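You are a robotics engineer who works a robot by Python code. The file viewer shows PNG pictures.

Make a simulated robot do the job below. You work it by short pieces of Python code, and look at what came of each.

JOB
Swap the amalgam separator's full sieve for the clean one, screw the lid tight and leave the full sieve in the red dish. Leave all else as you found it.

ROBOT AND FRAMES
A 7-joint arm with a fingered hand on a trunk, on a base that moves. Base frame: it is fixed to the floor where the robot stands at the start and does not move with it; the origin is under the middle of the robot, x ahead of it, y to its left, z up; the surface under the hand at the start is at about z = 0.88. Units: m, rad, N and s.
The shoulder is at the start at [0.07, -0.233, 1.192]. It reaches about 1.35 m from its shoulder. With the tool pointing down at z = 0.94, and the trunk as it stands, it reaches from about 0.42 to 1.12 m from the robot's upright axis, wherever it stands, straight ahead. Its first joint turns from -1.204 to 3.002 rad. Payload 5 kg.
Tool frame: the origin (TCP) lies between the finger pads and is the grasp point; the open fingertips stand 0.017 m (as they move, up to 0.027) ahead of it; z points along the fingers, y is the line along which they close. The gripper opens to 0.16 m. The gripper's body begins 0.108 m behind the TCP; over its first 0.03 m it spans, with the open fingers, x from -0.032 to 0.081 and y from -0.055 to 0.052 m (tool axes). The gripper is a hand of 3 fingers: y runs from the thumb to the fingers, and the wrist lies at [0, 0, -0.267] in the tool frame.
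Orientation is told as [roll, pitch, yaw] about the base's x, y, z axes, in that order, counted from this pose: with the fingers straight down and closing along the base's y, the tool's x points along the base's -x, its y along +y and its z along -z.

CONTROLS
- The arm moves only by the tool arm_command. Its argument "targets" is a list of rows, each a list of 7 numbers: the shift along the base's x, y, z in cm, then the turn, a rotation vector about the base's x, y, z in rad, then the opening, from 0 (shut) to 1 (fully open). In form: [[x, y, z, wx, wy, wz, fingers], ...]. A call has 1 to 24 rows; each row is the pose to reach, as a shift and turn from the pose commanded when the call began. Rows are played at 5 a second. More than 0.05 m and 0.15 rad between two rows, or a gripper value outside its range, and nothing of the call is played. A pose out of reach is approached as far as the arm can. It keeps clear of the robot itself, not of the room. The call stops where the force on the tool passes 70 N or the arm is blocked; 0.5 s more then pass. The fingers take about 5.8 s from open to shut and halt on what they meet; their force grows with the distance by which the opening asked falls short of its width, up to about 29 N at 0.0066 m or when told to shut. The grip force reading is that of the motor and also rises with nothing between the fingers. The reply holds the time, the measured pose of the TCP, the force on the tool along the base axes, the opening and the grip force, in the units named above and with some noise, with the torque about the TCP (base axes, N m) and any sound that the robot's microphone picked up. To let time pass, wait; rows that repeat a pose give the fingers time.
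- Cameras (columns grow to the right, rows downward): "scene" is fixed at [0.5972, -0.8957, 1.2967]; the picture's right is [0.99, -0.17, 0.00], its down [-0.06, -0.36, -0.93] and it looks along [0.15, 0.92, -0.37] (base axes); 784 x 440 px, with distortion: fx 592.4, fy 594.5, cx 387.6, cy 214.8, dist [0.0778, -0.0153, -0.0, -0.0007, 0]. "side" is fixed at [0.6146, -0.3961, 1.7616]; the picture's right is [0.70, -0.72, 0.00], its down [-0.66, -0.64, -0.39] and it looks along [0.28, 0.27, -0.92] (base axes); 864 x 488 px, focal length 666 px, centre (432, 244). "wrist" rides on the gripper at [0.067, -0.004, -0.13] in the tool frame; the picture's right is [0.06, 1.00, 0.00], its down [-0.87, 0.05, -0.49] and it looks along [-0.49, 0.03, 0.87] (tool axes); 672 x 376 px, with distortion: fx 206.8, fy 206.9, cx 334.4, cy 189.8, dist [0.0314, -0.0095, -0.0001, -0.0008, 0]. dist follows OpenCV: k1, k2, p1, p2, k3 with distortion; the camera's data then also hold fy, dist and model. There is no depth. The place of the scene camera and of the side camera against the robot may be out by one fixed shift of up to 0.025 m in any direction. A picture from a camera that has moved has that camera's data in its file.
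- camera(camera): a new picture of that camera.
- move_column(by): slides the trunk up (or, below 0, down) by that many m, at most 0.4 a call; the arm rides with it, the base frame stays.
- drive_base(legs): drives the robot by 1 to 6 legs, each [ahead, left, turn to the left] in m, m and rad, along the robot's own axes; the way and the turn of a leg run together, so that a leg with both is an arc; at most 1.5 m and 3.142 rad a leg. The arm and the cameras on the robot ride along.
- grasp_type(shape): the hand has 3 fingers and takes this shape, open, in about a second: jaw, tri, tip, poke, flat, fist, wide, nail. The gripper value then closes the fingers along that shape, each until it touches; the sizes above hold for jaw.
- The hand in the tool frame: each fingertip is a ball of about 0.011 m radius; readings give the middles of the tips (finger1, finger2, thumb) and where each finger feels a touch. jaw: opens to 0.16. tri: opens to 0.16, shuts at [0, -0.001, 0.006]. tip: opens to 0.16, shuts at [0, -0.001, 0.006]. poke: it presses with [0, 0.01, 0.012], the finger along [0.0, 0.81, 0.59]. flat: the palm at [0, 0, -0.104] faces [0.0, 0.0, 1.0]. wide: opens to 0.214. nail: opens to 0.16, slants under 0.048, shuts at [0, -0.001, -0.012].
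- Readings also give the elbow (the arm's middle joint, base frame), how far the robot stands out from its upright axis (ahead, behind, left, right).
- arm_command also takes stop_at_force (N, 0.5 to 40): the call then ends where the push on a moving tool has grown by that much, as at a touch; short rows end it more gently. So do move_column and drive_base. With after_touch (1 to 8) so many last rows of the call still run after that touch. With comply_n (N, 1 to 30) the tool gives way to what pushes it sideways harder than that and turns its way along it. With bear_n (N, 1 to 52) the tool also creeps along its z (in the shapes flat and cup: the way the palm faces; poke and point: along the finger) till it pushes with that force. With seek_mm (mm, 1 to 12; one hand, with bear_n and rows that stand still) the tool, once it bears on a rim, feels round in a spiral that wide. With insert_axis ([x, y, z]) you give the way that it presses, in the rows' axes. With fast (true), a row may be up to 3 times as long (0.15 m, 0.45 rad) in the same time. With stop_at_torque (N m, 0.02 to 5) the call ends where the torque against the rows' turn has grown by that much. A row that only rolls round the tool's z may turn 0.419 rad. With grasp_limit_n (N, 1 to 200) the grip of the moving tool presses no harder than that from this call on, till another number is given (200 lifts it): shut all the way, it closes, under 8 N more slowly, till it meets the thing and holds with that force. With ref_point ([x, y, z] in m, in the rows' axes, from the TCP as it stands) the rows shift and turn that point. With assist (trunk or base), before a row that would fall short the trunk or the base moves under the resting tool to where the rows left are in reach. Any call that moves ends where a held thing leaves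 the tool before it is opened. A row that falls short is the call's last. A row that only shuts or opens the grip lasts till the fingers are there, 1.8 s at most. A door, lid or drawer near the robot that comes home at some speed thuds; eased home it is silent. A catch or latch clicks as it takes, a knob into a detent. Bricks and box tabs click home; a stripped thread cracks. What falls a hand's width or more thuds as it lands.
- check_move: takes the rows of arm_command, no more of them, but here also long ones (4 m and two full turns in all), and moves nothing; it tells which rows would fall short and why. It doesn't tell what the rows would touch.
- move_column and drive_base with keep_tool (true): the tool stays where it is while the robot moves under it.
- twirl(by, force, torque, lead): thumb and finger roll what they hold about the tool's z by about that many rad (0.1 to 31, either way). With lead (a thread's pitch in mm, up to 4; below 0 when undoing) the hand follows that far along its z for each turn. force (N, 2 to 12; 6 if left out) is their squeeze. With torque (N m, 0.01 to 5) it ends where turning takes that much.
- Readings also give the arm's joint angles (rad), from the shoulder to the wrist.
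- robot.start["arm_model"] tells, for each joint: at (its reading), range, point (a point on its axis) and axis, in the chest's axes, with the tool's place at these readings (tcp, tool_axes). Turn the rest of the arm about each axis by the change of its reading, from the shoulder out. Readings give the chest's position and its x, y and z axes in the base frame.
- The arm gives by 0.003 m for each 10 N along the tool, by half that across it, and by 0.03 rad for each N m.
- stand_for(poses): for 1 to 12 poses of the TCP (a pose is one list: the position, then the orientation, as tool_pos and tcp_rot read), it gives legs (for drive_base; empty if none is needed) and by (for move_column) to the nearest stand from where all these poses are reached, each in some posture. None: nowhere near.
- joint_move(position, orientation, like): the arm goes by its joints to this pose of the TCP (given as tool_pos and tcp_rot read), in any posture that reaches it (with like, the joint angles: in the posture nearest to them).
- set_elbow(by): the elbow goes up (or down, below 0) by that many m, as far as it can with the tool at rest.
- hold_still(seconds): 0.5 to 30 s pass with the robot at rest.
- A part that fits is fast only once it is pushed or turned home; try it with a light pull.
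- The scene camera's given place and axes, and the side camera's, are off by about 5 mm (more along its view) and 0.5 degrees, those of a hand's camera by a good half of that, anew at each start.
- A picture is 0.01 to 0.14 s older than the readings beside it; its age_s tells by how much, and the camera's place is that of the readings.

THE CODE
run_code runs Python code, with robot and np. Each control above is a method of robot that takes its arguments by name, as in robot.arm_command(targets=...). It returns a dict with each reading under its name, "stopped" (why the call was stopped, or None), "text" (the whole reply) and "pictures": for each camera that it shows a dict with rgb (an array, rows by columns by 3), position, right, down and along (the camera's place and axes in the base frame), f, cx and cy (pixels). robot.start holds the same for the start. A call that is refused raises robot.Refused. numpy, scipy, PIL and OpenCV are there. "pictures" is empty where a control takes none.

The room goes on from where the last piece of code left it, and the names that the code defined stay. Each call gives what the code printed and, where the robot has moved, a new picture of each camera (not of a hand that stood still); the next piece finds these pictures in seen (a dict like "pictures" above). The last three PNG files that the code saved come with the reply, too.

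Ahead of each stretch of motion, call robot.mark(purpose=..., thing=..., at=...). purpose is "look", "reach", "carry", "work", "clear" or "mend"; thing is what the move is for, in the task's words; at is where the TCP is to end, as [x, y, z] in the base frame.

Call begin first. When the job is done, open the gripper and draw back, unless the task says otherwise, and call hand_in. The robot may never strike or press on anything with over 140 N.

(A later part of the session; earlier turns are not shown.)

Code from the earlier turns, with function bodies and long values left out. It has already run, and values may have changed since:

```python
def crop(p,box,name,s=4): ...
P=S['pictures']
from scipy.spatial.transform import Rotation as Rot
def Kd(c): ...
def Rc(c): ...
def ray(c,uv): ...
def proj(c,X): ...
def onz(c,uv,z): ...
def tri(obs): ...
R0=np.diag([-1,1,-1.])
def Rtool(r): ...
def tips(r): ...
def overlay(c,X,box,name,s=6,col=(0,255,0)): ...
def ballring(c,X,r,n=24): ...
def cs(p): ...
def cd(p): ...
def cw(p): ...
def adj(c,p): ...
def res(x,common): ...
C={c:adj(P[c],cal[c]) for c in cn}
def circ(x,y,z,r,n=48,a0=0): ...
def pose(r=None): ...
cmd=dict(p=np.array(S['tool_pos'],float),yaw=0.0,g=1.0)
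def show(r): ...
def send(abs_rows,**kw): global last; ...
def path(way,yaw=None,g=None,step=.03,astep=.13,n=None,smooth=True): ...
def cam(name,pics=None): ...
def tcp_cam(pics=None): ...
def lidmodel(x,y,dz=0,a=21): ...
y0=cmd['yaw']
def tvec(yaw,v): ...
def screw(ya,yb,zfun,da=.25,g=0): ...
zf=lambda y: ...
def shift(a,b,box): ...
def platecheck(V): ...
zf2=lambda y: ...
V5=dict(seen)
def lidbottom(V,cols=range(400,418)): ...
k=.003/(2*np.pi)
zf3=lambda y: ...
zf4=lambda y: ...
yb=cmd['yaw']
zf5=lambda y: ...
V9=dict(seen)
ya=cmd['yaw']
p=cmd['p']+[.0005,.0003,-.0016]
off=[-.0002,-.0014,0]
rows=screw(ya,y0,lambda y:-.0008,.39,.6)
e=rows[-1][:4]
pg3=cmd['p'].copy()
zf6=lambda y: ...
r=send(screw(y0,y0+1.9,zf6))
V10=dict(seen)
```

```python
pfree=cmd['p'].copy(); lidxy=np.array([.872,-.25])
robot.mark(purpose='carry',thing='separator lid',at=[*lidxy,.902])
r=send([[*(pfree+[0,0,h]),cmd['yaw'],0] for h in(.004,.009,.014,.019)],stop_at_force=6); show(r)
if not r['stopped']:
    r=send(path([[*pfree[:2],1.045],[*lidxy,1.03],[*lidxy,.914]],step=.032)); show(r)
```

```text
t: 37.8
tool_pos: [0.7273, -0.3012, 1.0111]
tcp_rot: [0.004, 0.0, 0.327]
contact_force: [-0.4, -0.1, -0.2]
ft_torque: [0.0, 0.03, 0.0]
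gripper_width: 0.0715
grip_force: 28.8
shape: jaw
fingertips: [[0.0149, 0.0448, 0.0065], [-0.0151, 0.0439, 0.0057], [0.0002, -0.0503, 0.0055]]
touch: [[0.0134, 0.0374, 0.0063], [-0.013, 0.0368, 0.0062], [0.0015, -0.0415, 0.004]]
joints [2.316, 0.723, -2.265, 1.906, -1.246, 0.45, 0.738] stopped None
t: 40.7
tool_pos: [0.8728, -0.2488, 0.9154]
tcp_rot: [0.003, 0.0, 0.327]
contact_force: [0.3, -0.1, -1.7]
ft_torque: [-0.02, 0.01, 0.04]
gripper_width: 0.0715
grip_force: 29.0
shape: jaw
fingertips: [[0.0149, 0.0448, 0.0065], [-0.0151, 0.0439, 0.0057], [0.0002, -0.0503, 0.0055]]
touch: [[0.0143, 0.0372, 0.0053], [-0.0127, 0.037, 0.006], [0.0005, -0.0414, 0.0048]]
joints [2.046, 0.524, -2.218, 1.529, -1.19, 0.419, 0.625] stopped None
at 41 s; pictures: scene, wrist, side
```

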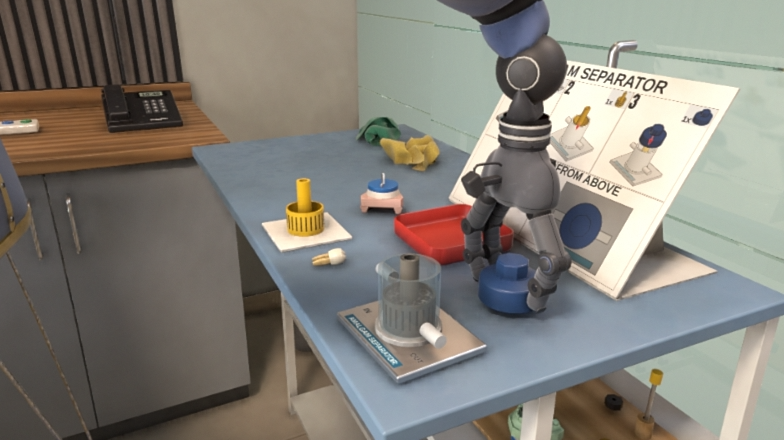

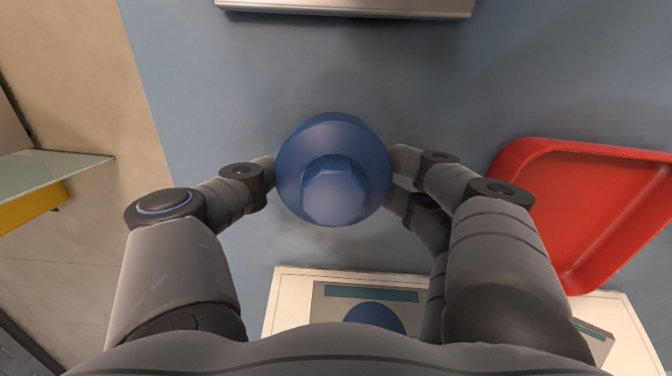

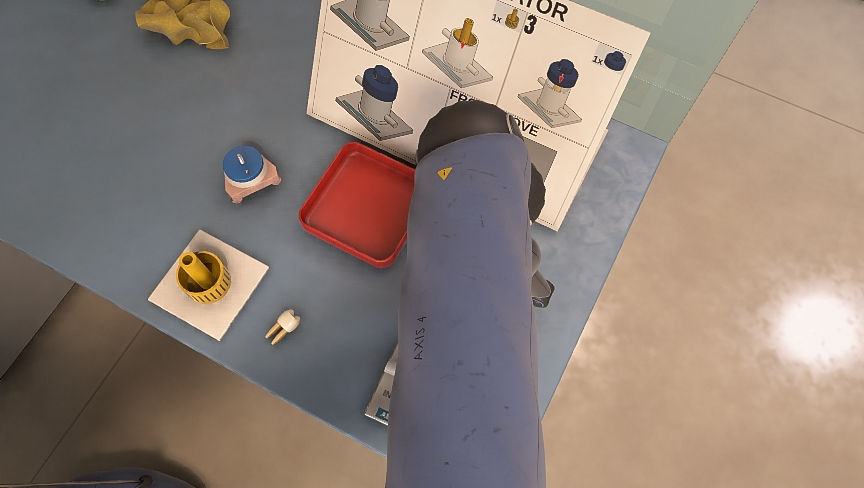

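```python
V11=dict(seen)
r=send([[*lidxy,z,cmd['yaw'],0] for z in(.909,.905,.903,.901,.899,.897,.895,.893)],stop_at_force=3); show(r)
if r['stopped']:
    rlid=r
    robot.mark(purpose='clear',thing='separator lid',at=[*lidxy,.96])
    r=send([[*cmd['p'],cmd['yaw'],.6]]); show(r)
sx,sy=.7280,-.3000
overlay(C['scene']|{'rgb':V11['scene']['rgb']},np.vstack([circ(sx,sy,.972,.036),circ(sx,sy,.984,.0115,24),circ(sx,sy,.938,.031)]),(360,240,460,355),'a.png',10)
```

```text
t: 42.3
tool_pos: [0.8738, -0.2504, 0.9018]
tcp_rot: [0.003, 0.0, 0.327]
contact_force: [0.2, 0.2, -0.7]
ft_torque: [0.0, 0.0, -0.01]
gripper_width: 0.0715
grip_force: 29.3
shape: jaw
fingertips: [[0.0149, 0.0448, 0.0065], [-0.0151, 0.0439, 0.0057], [0.0, -0.0501, 0.0039]]
touch: [[0.0138, 0.0369, 0.006], [-0.0126, 0.037, 0.0058], [0.0017, -0.0405, 0.004]]
joints [2.03, 0.524, -2.217, 1.527, -1.183, 0.405, 0.627] stopped stopped in row 6: the force on the tool changed by as much as was asked; the commanded pose now lies on the row's line, as far along as the tool got
t: 43.4
tool_pos: [0.873, -0.2494, 0.9018]
tcp_rot: [0.004, 0.0, 0.327]
contact_force: [-0.1, -0.6, -0.8]
mean force: [0.23, 0.09, 0.52]
ft_torque: [0.03, 0.02, -0.02]
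gripper_width: 0.0935
grip_force: 0.0
shape: jaw
fingertips: [[0.0145, 0.0581, 0.0061], [-0.0147, 0.0582, 0.0066], [-0.0002, -0.0612, 0.0047]]
joints [2.028, 0.525, -2.217, 1.531, -1.182, 0.405, 0.628] stopped None
at 43 s; pictures: scene, wrist, side, a.png
```

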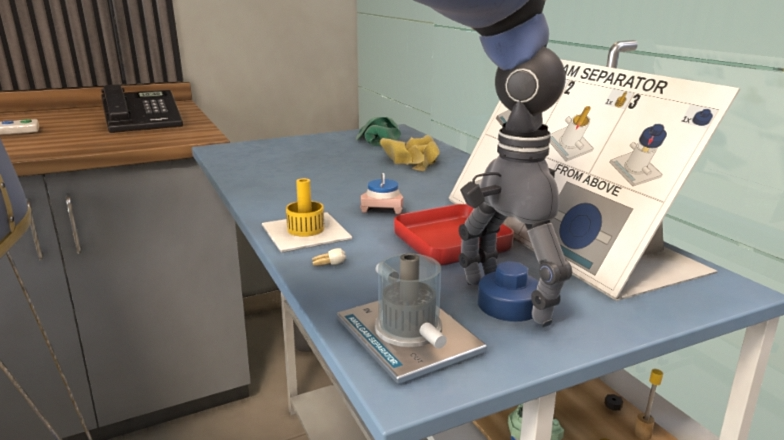

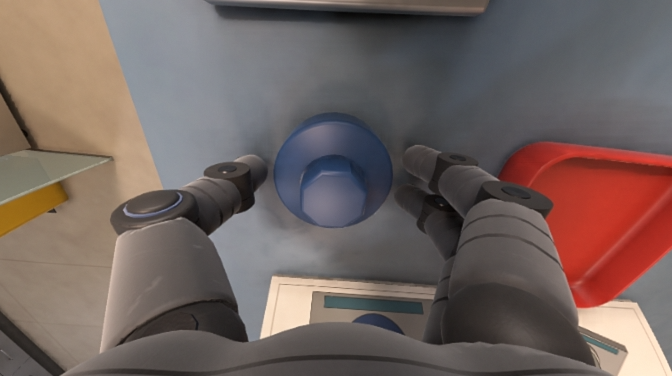

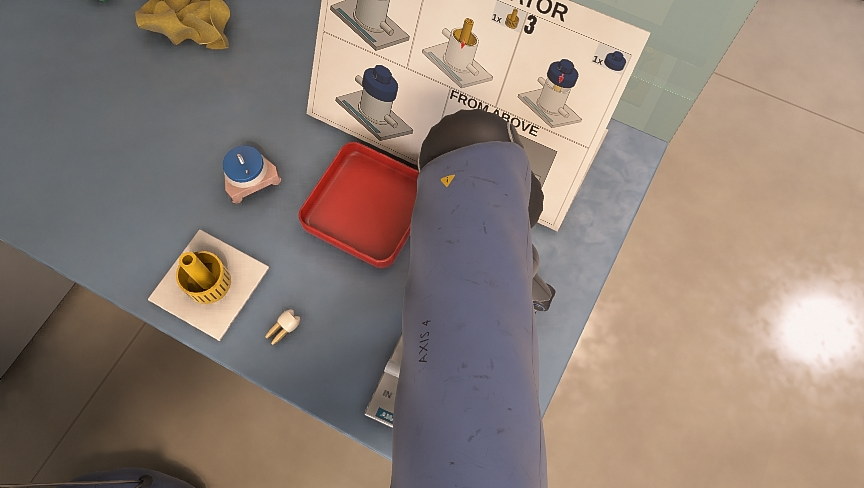

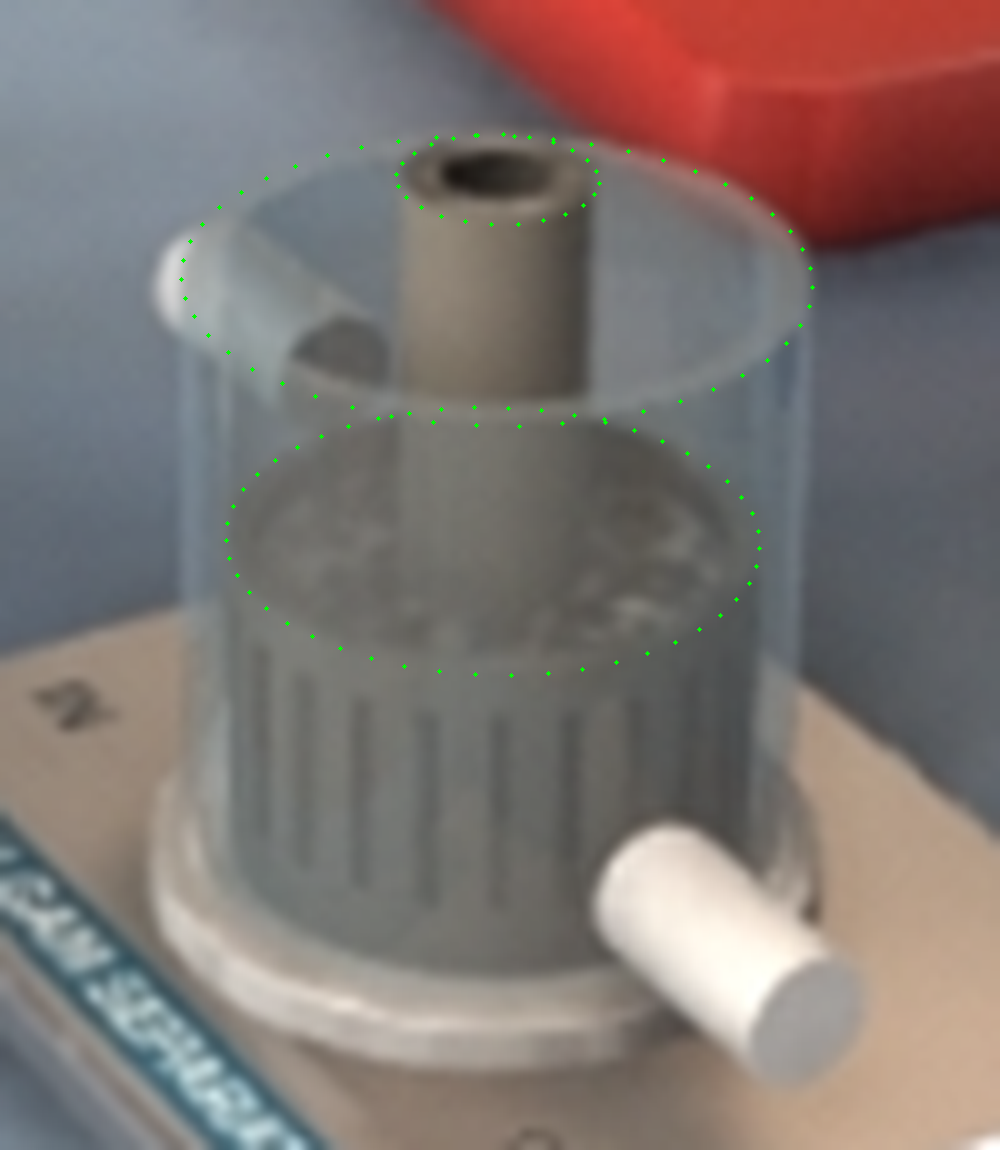

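```python
V12=dict(seen); tl=tcp_cam(V12)[0]
cmd['p']=(np.array(rlid['tool_pos'])+np.array(r['tool_pos'])+2*tl)/4; cmd['yaw']=.33
lidpos=cmd['p']+tvec(.33,[0,-.0014,0]); print('lid',lidpos)
ax=np.array([.7272,-.3010,0]); soff=[0,.003,0]
tg=ax-tvec(.33,soff)
robot.mark(purpose='reach',thing='full sieve',at=[tg[0],tg[1],.984])
rows=path([[*cmd['p'][:2],.975],[.80,-.277,1.02],[tg[0],tg[1],1.02],[tg[0],tg[1],1.006]],g=.13,step=.02)
for q in rows[:2]: q[4]=.6
r=send(rows); show(r)
```

```text
lid [ 0.8737 -0.251   0.9009]
t: 47.0
tool_pos: [0.7281, -0.3043, 1.0079]
tcp_rot: [0.004, 0.0, 0.327]
contact_force: [0.7, -0.2, -0.1]
ft_torque: [0.01, 0.0, 0.0]
gripper_width: 0.0208
grip_force: 0.0
shape: jaw
fingertips: [[0.0155, 0.0213, 0.0061], [-0.0153, 0.0208, 0.0058], [0.0, -0.0218, 0.005]]
joints [2.26, 0.754, -2.185, 1.901, -1.312, 0.419, 0.719] stopped None
at 47 s; pictures: scene, wrist, side
```

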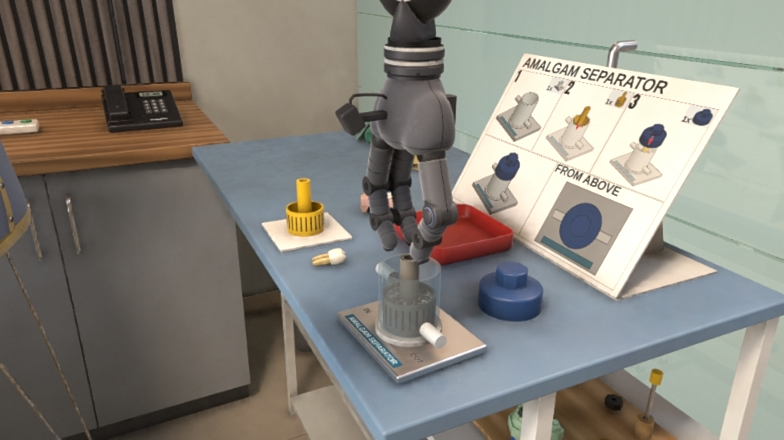

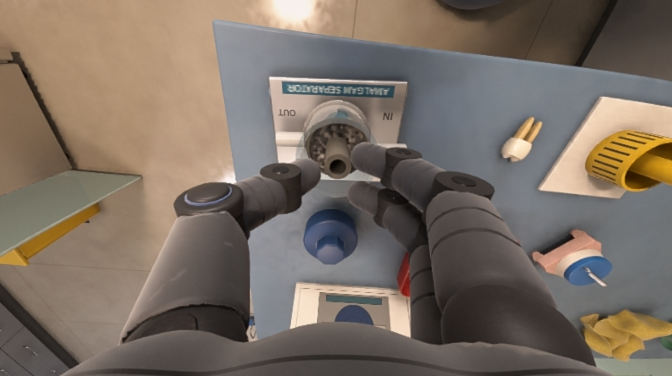

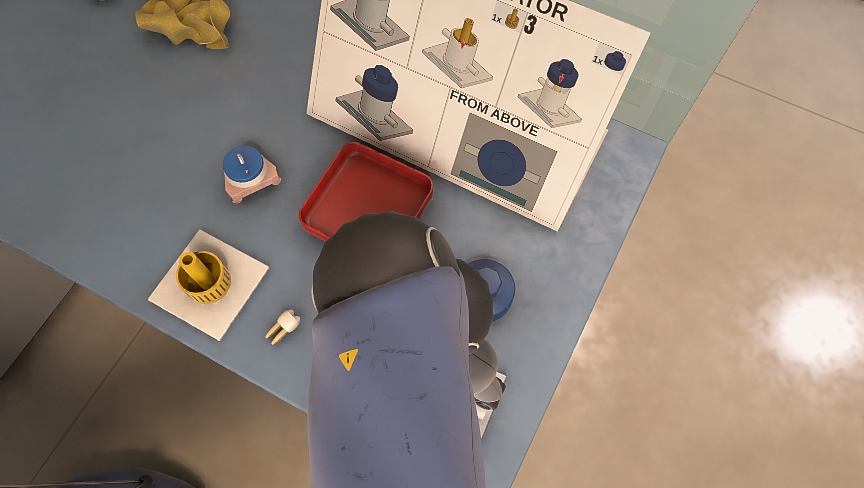

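```python
V13=dict(seen); r13=r; print(tcp_cam(),cmd)
def tips_cam(r,pics=None):
    t,e=tcp_cam(pics); return t+np.array(r['fingertips'])@(Rot.from_euler('xyz',e).as_matrix()@R0).T
M=np.vstack([circ(*ax[:2],.9725,.036),circ(*ax[:2],.984,.011,24)])
overlay(cam('wrist'),np.vstack([M,ballring(cam('wrist'),tips_cam(r),.011)]),(275,90,405,220),'a.png',8)
overlay(cam('scene'),np.vstack([M,ballring(cam('scene'),tips_cam(r),.011)]),(355,190,465,300),'b.png',9)
```

```text
(array([ 0.7268, -0.3045,  1.0072]), array([0.0013, 0.0013, 0.327 ])) {'p': array([ 0.7282, -0.3038,  1.006 ]), 'yaw': np.float64(0.33), 'g': 0.13}
at 47 s; pictures: a.png, b.png
```

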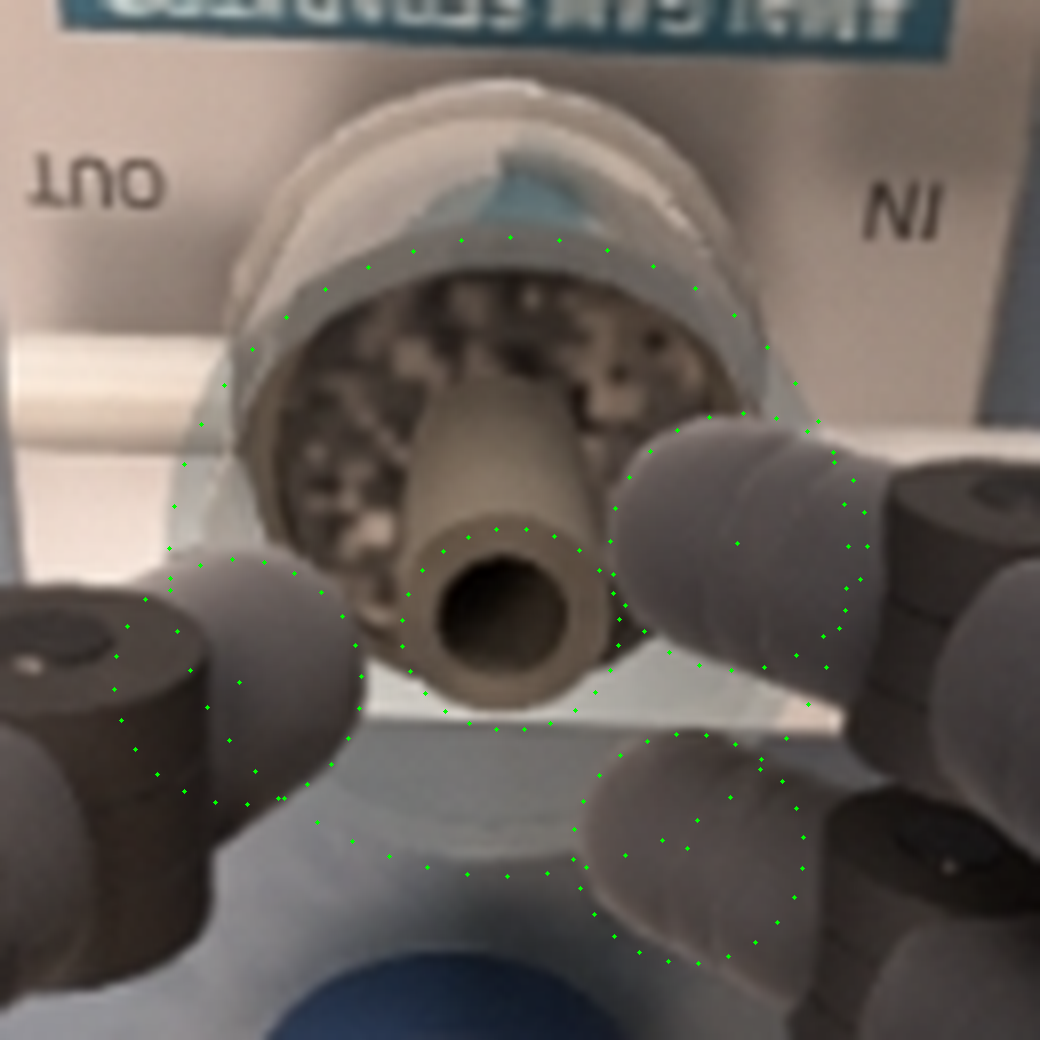

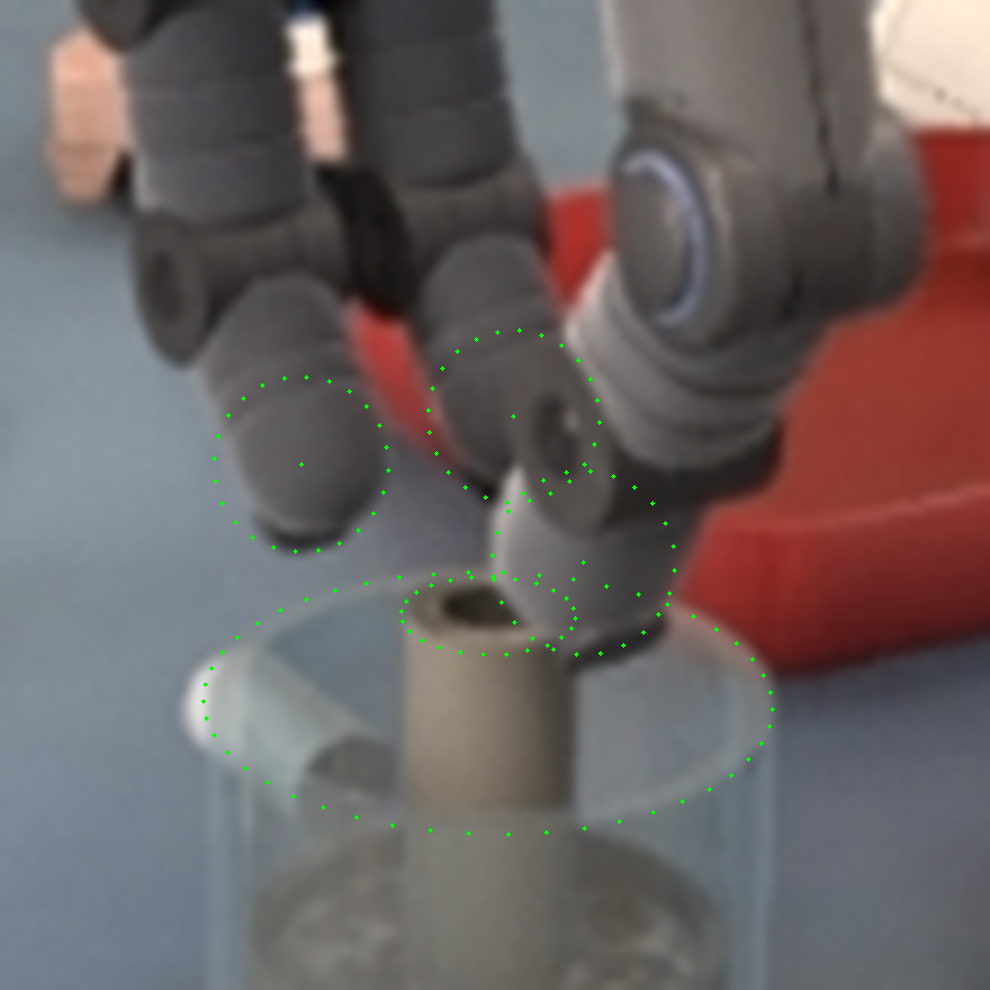

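```python
p=cmd['p']+[.0005,-.0002,0]
r=send([[p[0],p[1],z,.33,.13] for z in(1.001,.996,.991,.987,.9845,.9828)],stop_at_force=3); show(r)
if not r['stopped']:
    r=send([[*cmd['p'],.33,0]]*2,grasp_limit_n=14); show(r)
```

```text
t: 49.0
tool_pos: [0.7289, -0.3031, 0.9857]
tcp_rot: [0.004, 0.0, 0.327]
contact_force: [-0.9, -0.8, 0.7]
ft_torque: [0.04, 0.05, -0.01]
gripper_width: 0.0218
grip_force: 0.3
shape: jaw
fingertips: [[0.015, 0.0201, 0.0063], [-0.0153, 0.0199, 0.0067], [0.0001, -0.022, 0.0041]]
touch: [[0.0206, 0.0259, 0.0138], [-0.0208, 0.0264, 0.0137], [-0.0007, -0.028, 0.0147]]
joints [2.229, 0.759, -2.185, 1.906, -1.295, 0.389, 0.726] stopped stopped in row 6: the force on the tool changed by as much as was asked; the commanded pose now lies on the row's line, as far along as the tool got
at 49 s; pictures: scene, wrist, side
```

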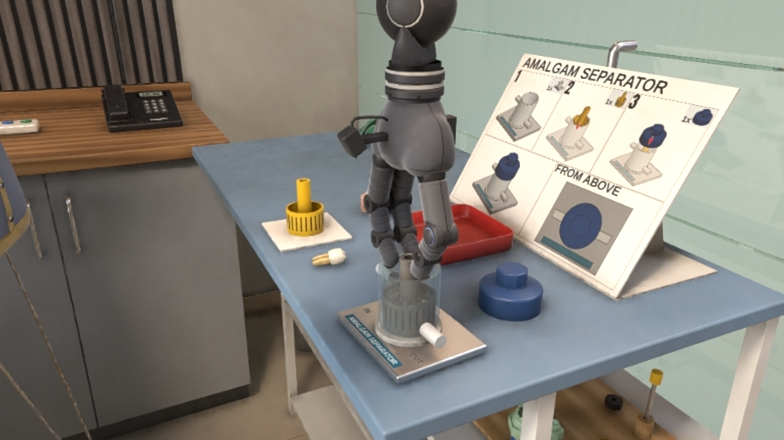

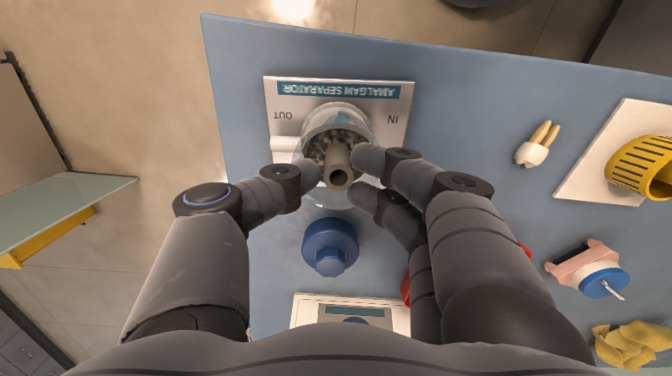

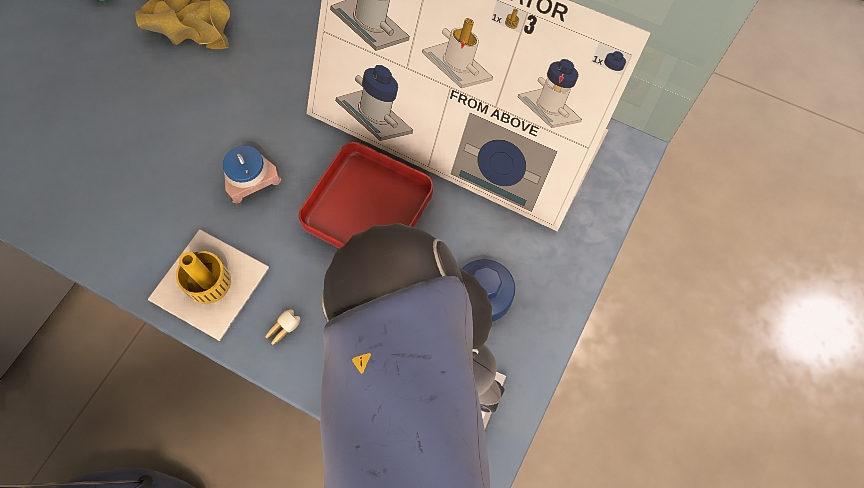

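```python
print(tcp_cam())
cmd['p']=np.array([p[0],p[1],.9845]); cmd['yaw']=.33
q=cmd['p']
r=send([[*(q-[0,0,.0003]),.33,.09],[*(q-[0,0,.0015]),.33,.09],[*(q-[0,0,.002]),.33,.09],[*(q-[0,0,.002]),.33,0],[*(q-[0,0,.002]),.33,0]],grasp_limit_n=14); show(r)
```

```text
(array([ 0.7288, -0.3035,  0.9845]), array([0.0022, 0.0014, 0.3275]))
t: 50.3
tool_pos: [0.7289, -0.3044, 0.9846]
tcp_rot: [0.004, 0.0, 0.327]
contact_force: [-0.4, 0.6, 1.3]
mean force: [-0.25, -0.5, 0.88]
ft_torque: [0.0, 0.02, -0.01]
gripper_width: 0.0132
grip_force: 9.9
shape: jaw
fingertips: [[0.0149, 0.0159, 0.0052], [-0.0146, 0.0147, 0.0063], [0.0004, -0.0167, 0.004]]
touch: [[0.0089, 0.0109, 0.0065], [-0.0062, 0.0111, 0.0066], [-0.0015, -0.0071, 0.0049]]
joints [2.227, 0.759, -2.185, 1.904, -1.295, 0.387, 0.726] stopped None
at 50 s; pictures: scene, wrist, side
```

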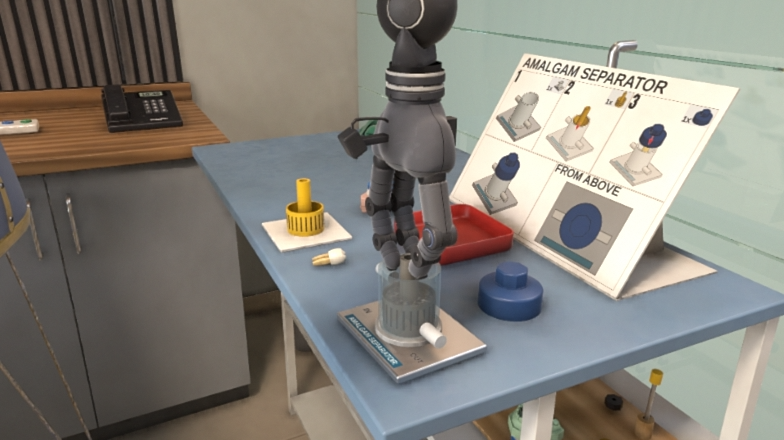

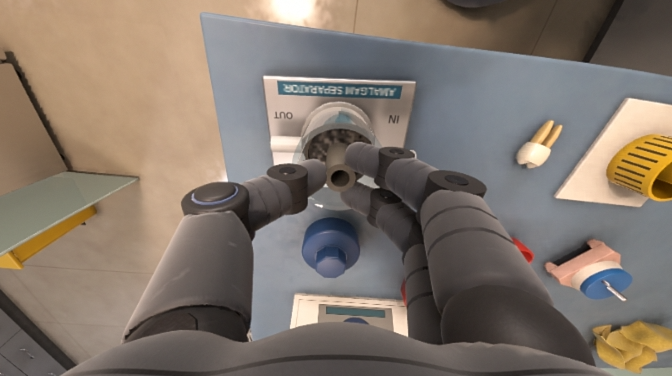

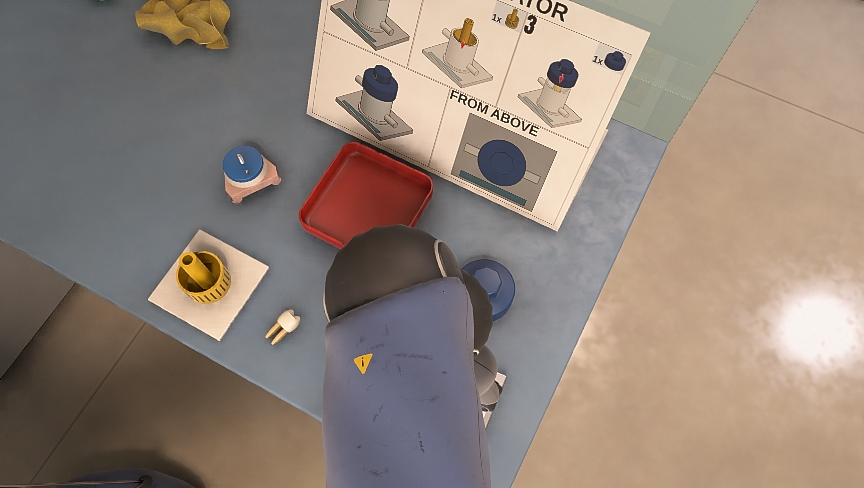

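```python
V14=dict(seen); r14=r; print(tcp_cam()); pgrip=cmd['p'].copy()
dish=np.array([.850,-.042,0]); soff=[0,.004,0]
td=dish-tvec(.33,soff)
robot.mark(purpose='carry',thing='full sieve',at=[td[0],td[1],.971])
q=cmd['p']-tvec(.33,[0,.0006,0])
r=send([[*(q+[0,0,h]),.33,0] for h in(.003,.008,.016,.024,.032,.040,.048,.056)],stop_at_force=5); show(r)
```

```text
(array([ 0.7294, -0.3054,  0.9839]), array([0.0015, 0.0015, 0.327 ]))
t: 53.2
tool_pos: [0.728, -0.305, 1.0406]
tcp_rot: [0.004, 0.0, 0.327]
contact_force: [0.4, -1.0, -1.9]
ft_torque: [-0.01, -0.04, 0.01]
gripper_width: 0.0121
grip_force: 14.2
shape: jaw
fingertips: [[0.0154, 0.014, 0.0043], [-0.0146, 0.0147, 0.0063], [0.0003, -0.0153, 0.003]]
touch: [[0.009, 0.0084, 0.0058], [-0.0091, 0.0103, 0.0054], [-0.0007, -0.007, 0.0051]]
joints [2.335, 0.73, -2.232, 1.885, -1.302, 0.48, 0.707] stopped None
at 53 s; pictures: scene, wrist, side
```

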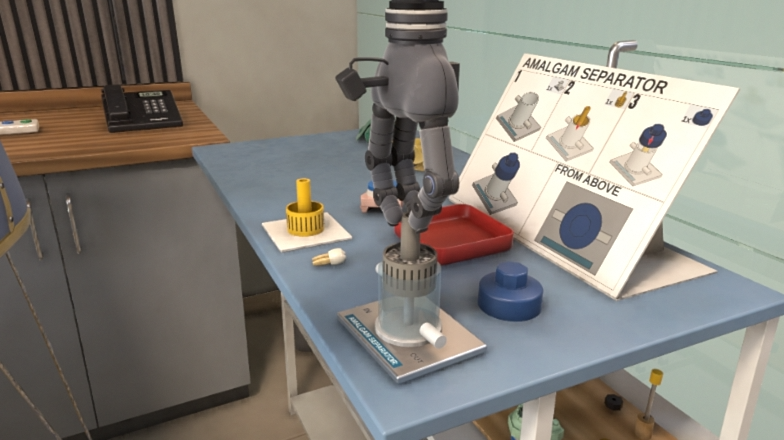

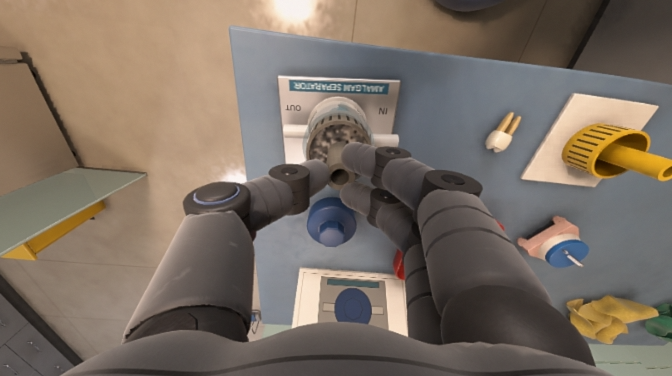

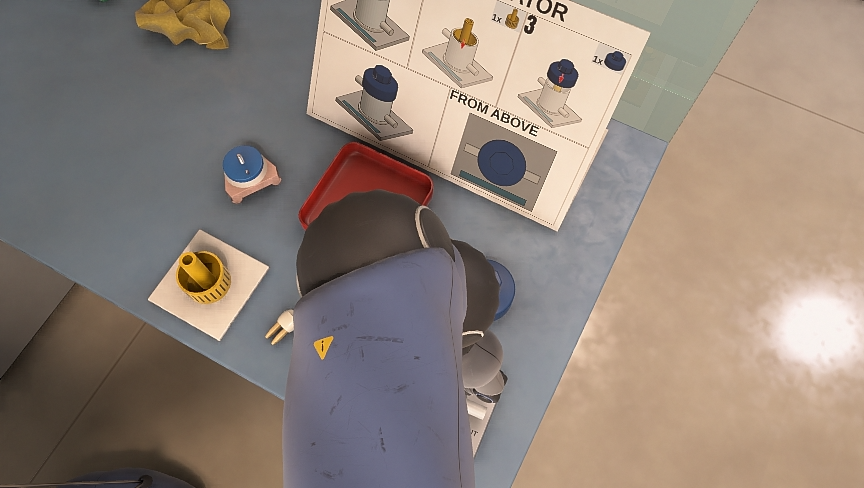

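```python
V15=dict(seen); q=cmd['p'].copy(); td=dish-tvec(.33,[0,.003,0])
r=send(path([[q[0],q[1],1.102],[td[0],td[1],1.07],[td[0],td[1],.984]],step=.024)); show(r)
if not r['stopped']:
    r=send([[td[0],td[1],z,.33,0] for z in(.979,.975,.973,.971,.969,.967,.965,.963)],stop_at_force=2); show(r)
```

```text
t: 57.8
tool_pos: [0.8512, -0.0446, 0.9859]
tcp_rot: [0.003, 0.0, 0.327]
contact_force: [0.0, -0.1, -1.6]
ft_torque: [0.01, 0.03, -0.03]
gripper_width: 0.0118
grip_force: 13.7
shape: jaw
fingertips: [[0.0144, 0.0142, 0.0052], [-0.0146, 0.0147, 0.0063], [0.0005, -0.015, 0.0038]]
touch: [[0.0094, 0.0095, 0.0059], [-0.0086, 0.0102, 0.0065], [-0.001, -0.0069, 0.0056]]
joints [2.105, 0.269, -2.138, 1.517, -1.187, 0.529, 0.876] stopped None
t: 59.3
tool_pos: [0.85, -0.0447, 0.976]
tcp_rot: [0.003, 0.0, 0.327]
contact_force: [-0.3, 0.6, -0.8]
ft_torque: [-0.01, -0.03, 0.01]
gripper_width: 0.0118
grip_force: 13.8
shape: jaw
fingertips: [[0.0144, 0.0142, 0.0052], [-0.0146, 0.0147, 0.0063], [0.0005, -0.015, 0.0038]]
touch: [[0.0086, 0.009, 0.0062], [-0.0091, 0.0097, 0.0057], [-0.0013, -0.0066, 0.0044]]
joints [2.093, 0.271, -2.136, 1.52, -1.182, 0.517, 0.881] stopped stopped in row 5: the force on the tool changed by as much as was asked; the commanded pose now lies on the row's line, as far along as the tool got
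at 59 s; pictures: scene, wrist, side
```

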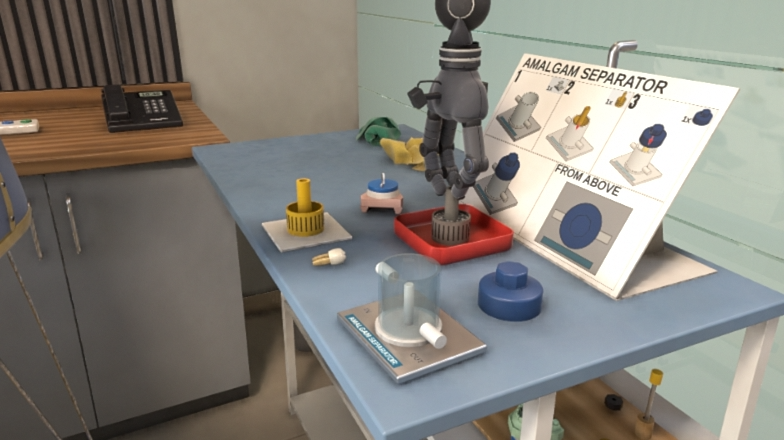

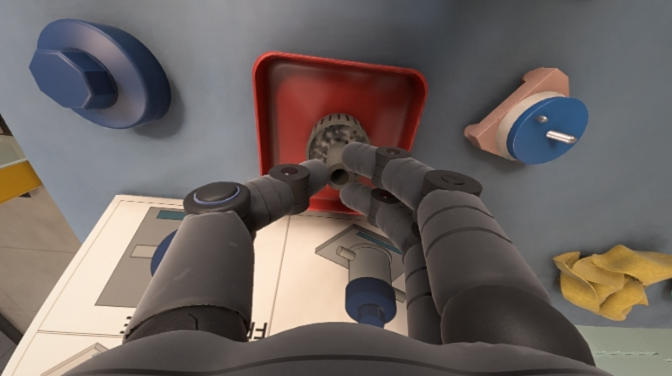

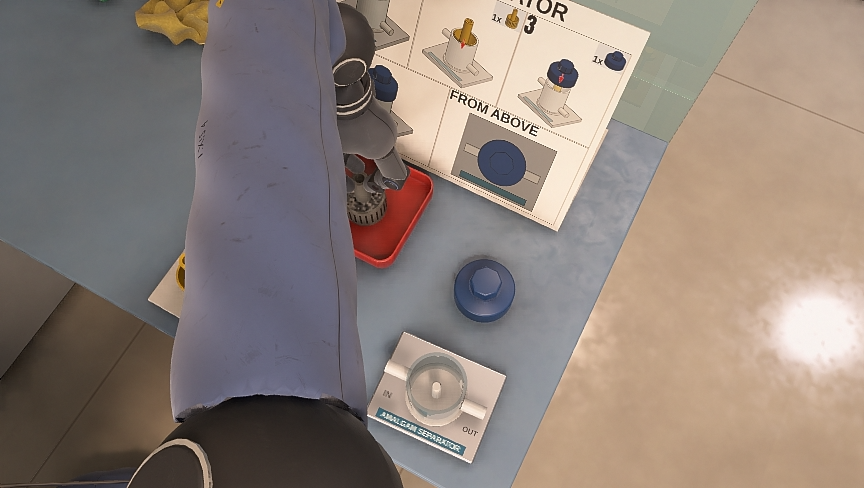

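```python
V16=dict(seen); print(tcp_cam())
t=tcp_cam()[0]+tvec(.33,[0,.003,0])
overlay(cam('scene'),np.vstack([circ(t[0],t[1],.885,.03),circ(t[0],t[1],.927,.03)]),(400,160,510,270),'a.png',9)
overlay(cam('scene'),np.vstack([circ(*ax[:2],.9725,.036),circ(*ax[:2],.95,.005,12),circ(*ax[:2],.896,.005,12)]),(360,240,460,355),'b.png',9)
overlay(cam('side'),np.vstack([circ(*ax[:2],.9725,.036),circ(*ax[:2],.95,.005,12),lidmodel(*lidpos[:2],-.08)]),(385,250,525,440),'c.png',6)
print(tri([(C['scene'],np.array((303.4,180.4))-.5),(C['wrist'],np.array((544,102.5))-.5),(C['side'],np.array((380/8+140,318/8+220))-.5)]))
```

```text
(array([ 0.8508, -0.045 ,  0.9766]), array([0.0005, 0.0012, 0.3279]))
(array([0.6196, 0.0313, 0.9712]), [array([0.1, 0.1]), array([0.2, 0.7]), array([-0.3,  0.5])])
at 59 s; pictures: a.png, b.png, c.png
```

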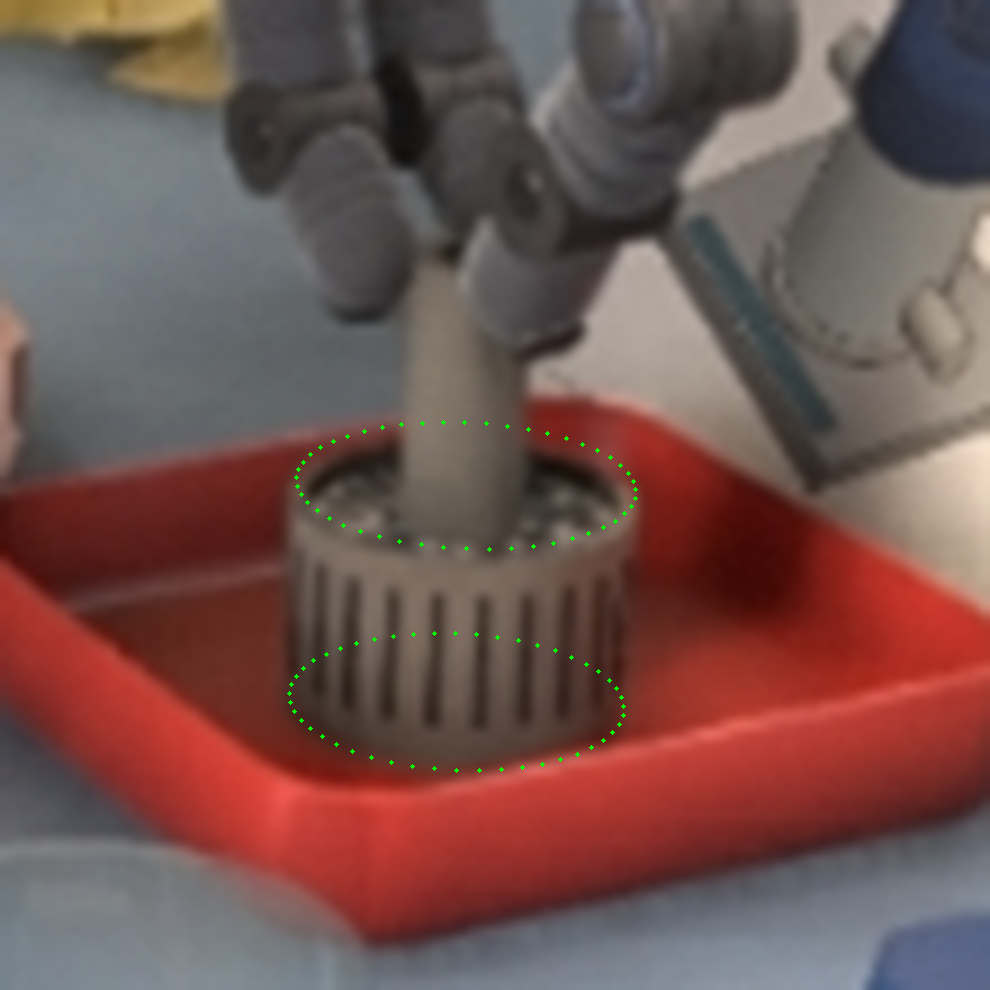

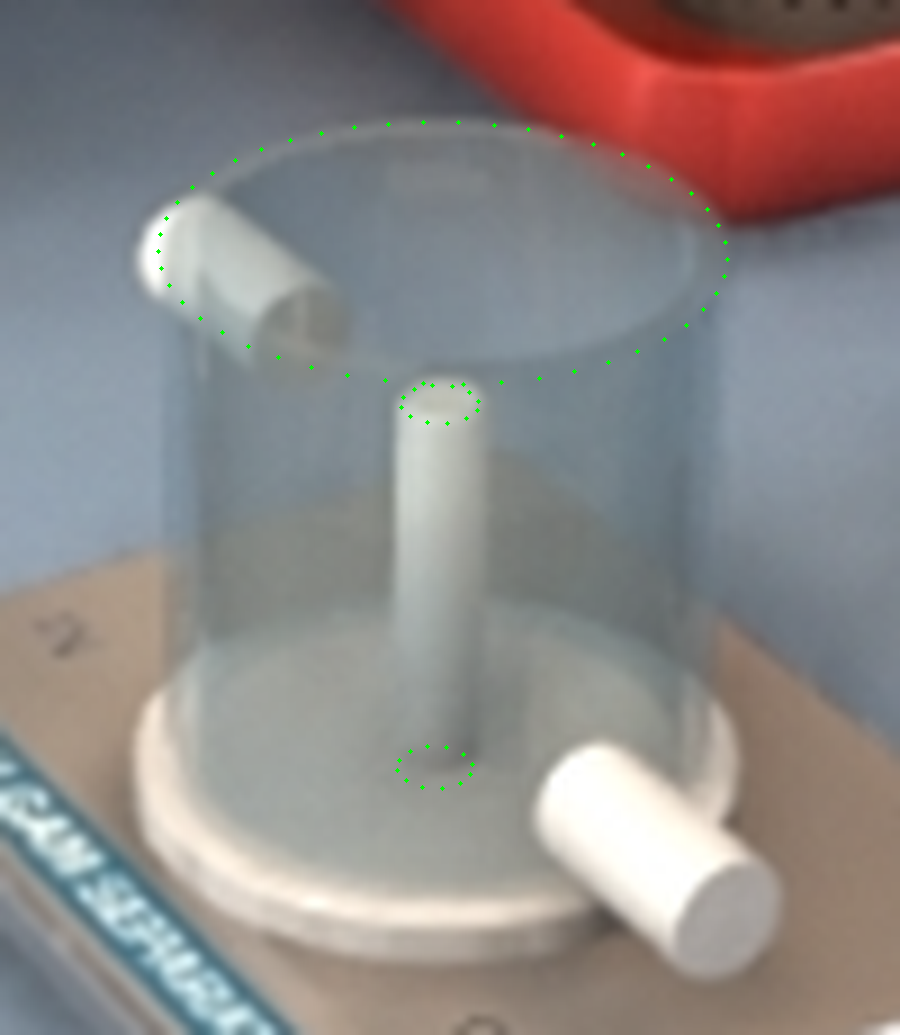

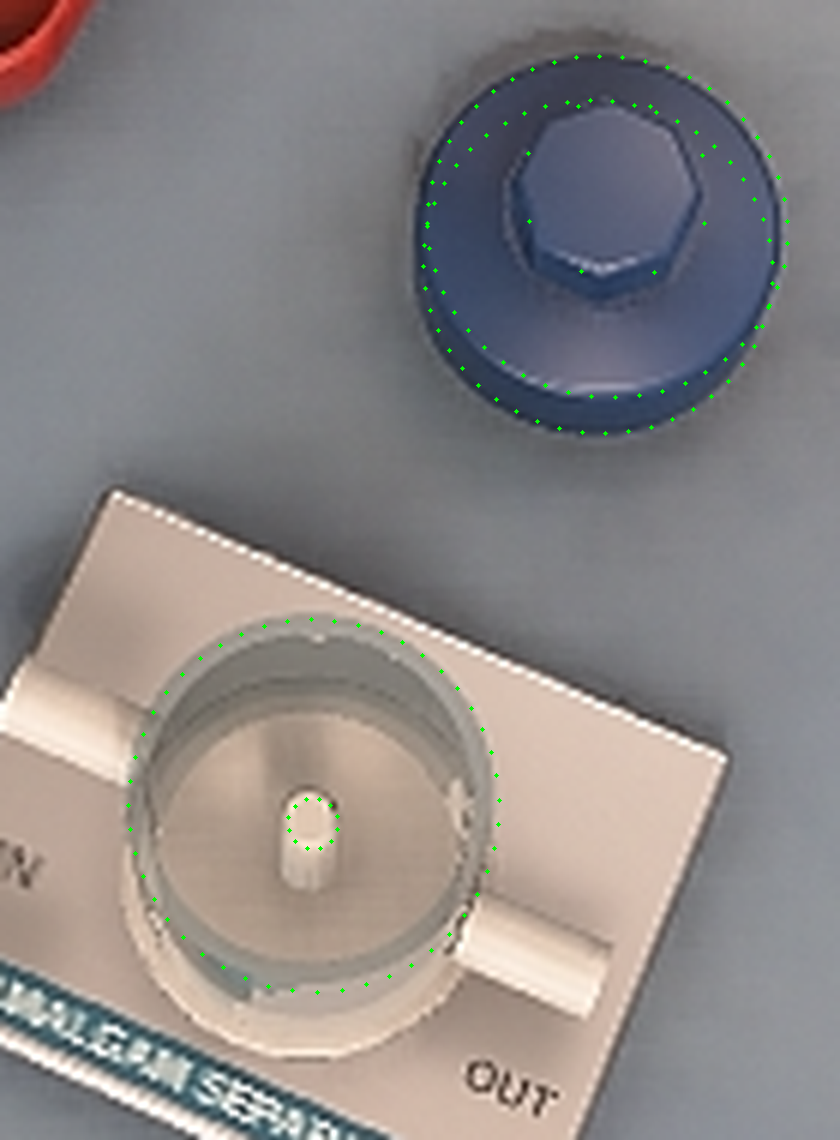

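```python
cmd['p']=np.array([td[0],td[1],.9745]); cmd['yaw']=.33
robot.mark(purpose='clear',thing='full sieve',at=[td[0],td[1],1.01])
r=send([[*cmd['p'],.33,.2]]); show(r)
clean=np.array([.6190,.0305,0]); tc=clean-tvec(.33,[0,.0035,0])
robot.mark(purpose='reach',thing='clean sieve',at=[tc[0],tc[1],.969])
r=send(path([[td[0],td[1],1.02],[tc[0],tc[1],1.02],[tc[0],tc[1],.994]],step=.03)); show(r)
```

```text
t: 60.5
tool_pos: [0.8504, -0.0436, 0.9747]
tcp_rot: [0.004, 0.0, 0.327]
contact_force: [-0.3, 0.4, 0.4]
mean force: [0.07, -0.07, -0.29]
ft_torque: [0.02, 0.04, 0.03]
gripper_width: 0.0334
grip_force: 0.0
shape: jaw
fingertips: [[0.0148, 0.0263, 0.0059], [-0.0145, 0.0266, 0.0056], [0.0007, -0.0281, 0.0037]]
joints [2.093, 0.272, -2.136, 1.522, -1.182, 0.517, 0.88] stopped None
t: 63.4
tool_pos: [0.6205, 0.0267, 0.9954]
tcp_rot: [0.004, 0.001, 0.327]
contact_force: [0.5, 0.7, -0.2]
ft_torque: [0.0, -0.03, 0.0]
gripper_width: 0.0326
grip_force: 0.1
shape: jaw
fingertips: [[0.0145, 0.0269, 0.0056], [-0.0145, 0.0266, 0.0056], [0.0001, -0.0282, 0.0047]]
joints [2.157, 0.323, -1.92, 2.046, -1.182, 0.422, 1.381] stopped None
at 63 s; pictures: scene, wrist, side
```

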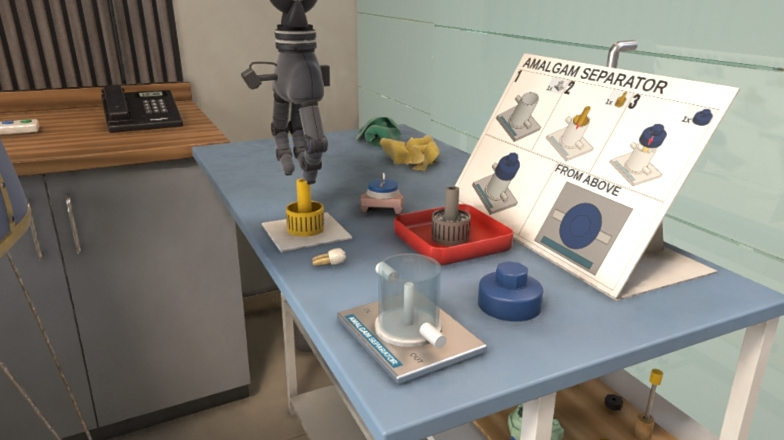

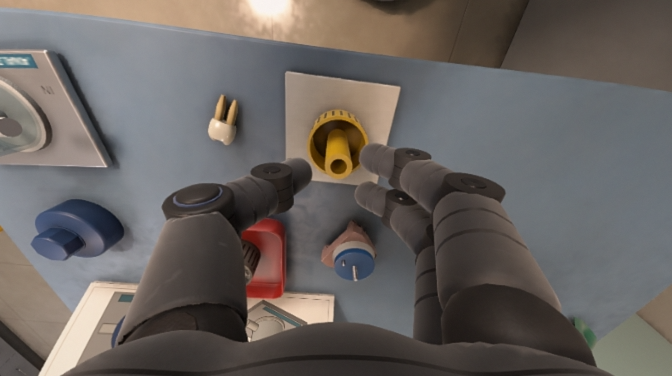

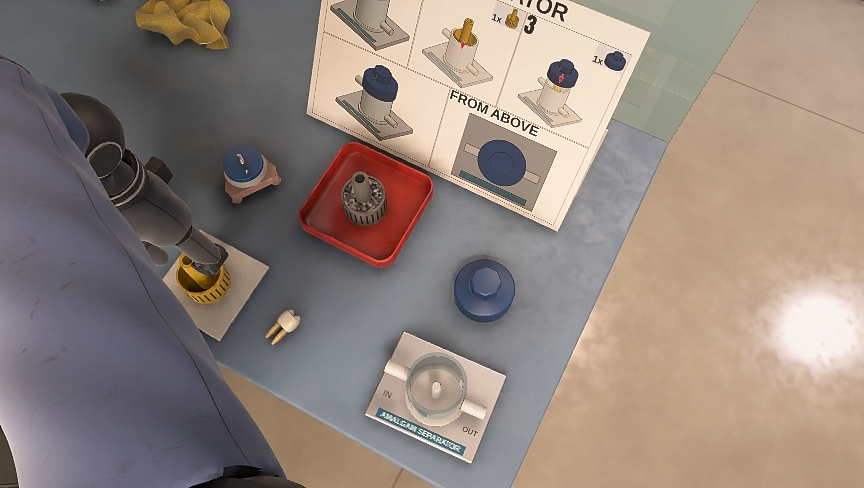

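```python
V17=dict(seen); r17=r; print(tcp_cam(),cmd)
M=np.vstack([circ(*clean[:2],.925,.030),circ(*clean[:2],.9712,.011,24)])
overlay(cam('wrist'),np.vstack([M,ballring(cam('wrist'),tips_cam(r),.011)]),(275,90,405,220),'a.png',8)
overlay(cam('scene'),np.vstack([M,ballring(cam('scene'),tips_cam(r),.011)]),(255,130,365,240),'b.png',9)
```

```text
(array([0.6211, 0.0274, 0.9948]), array([0.0013, 0.0018, 0.3281])) {'p': array([0.6201, 0.0272, 0.994 ]), 'yaw': np.float64(0.33), 'g': 0.2}
at 63 s; pictures: a.png, b.png
```

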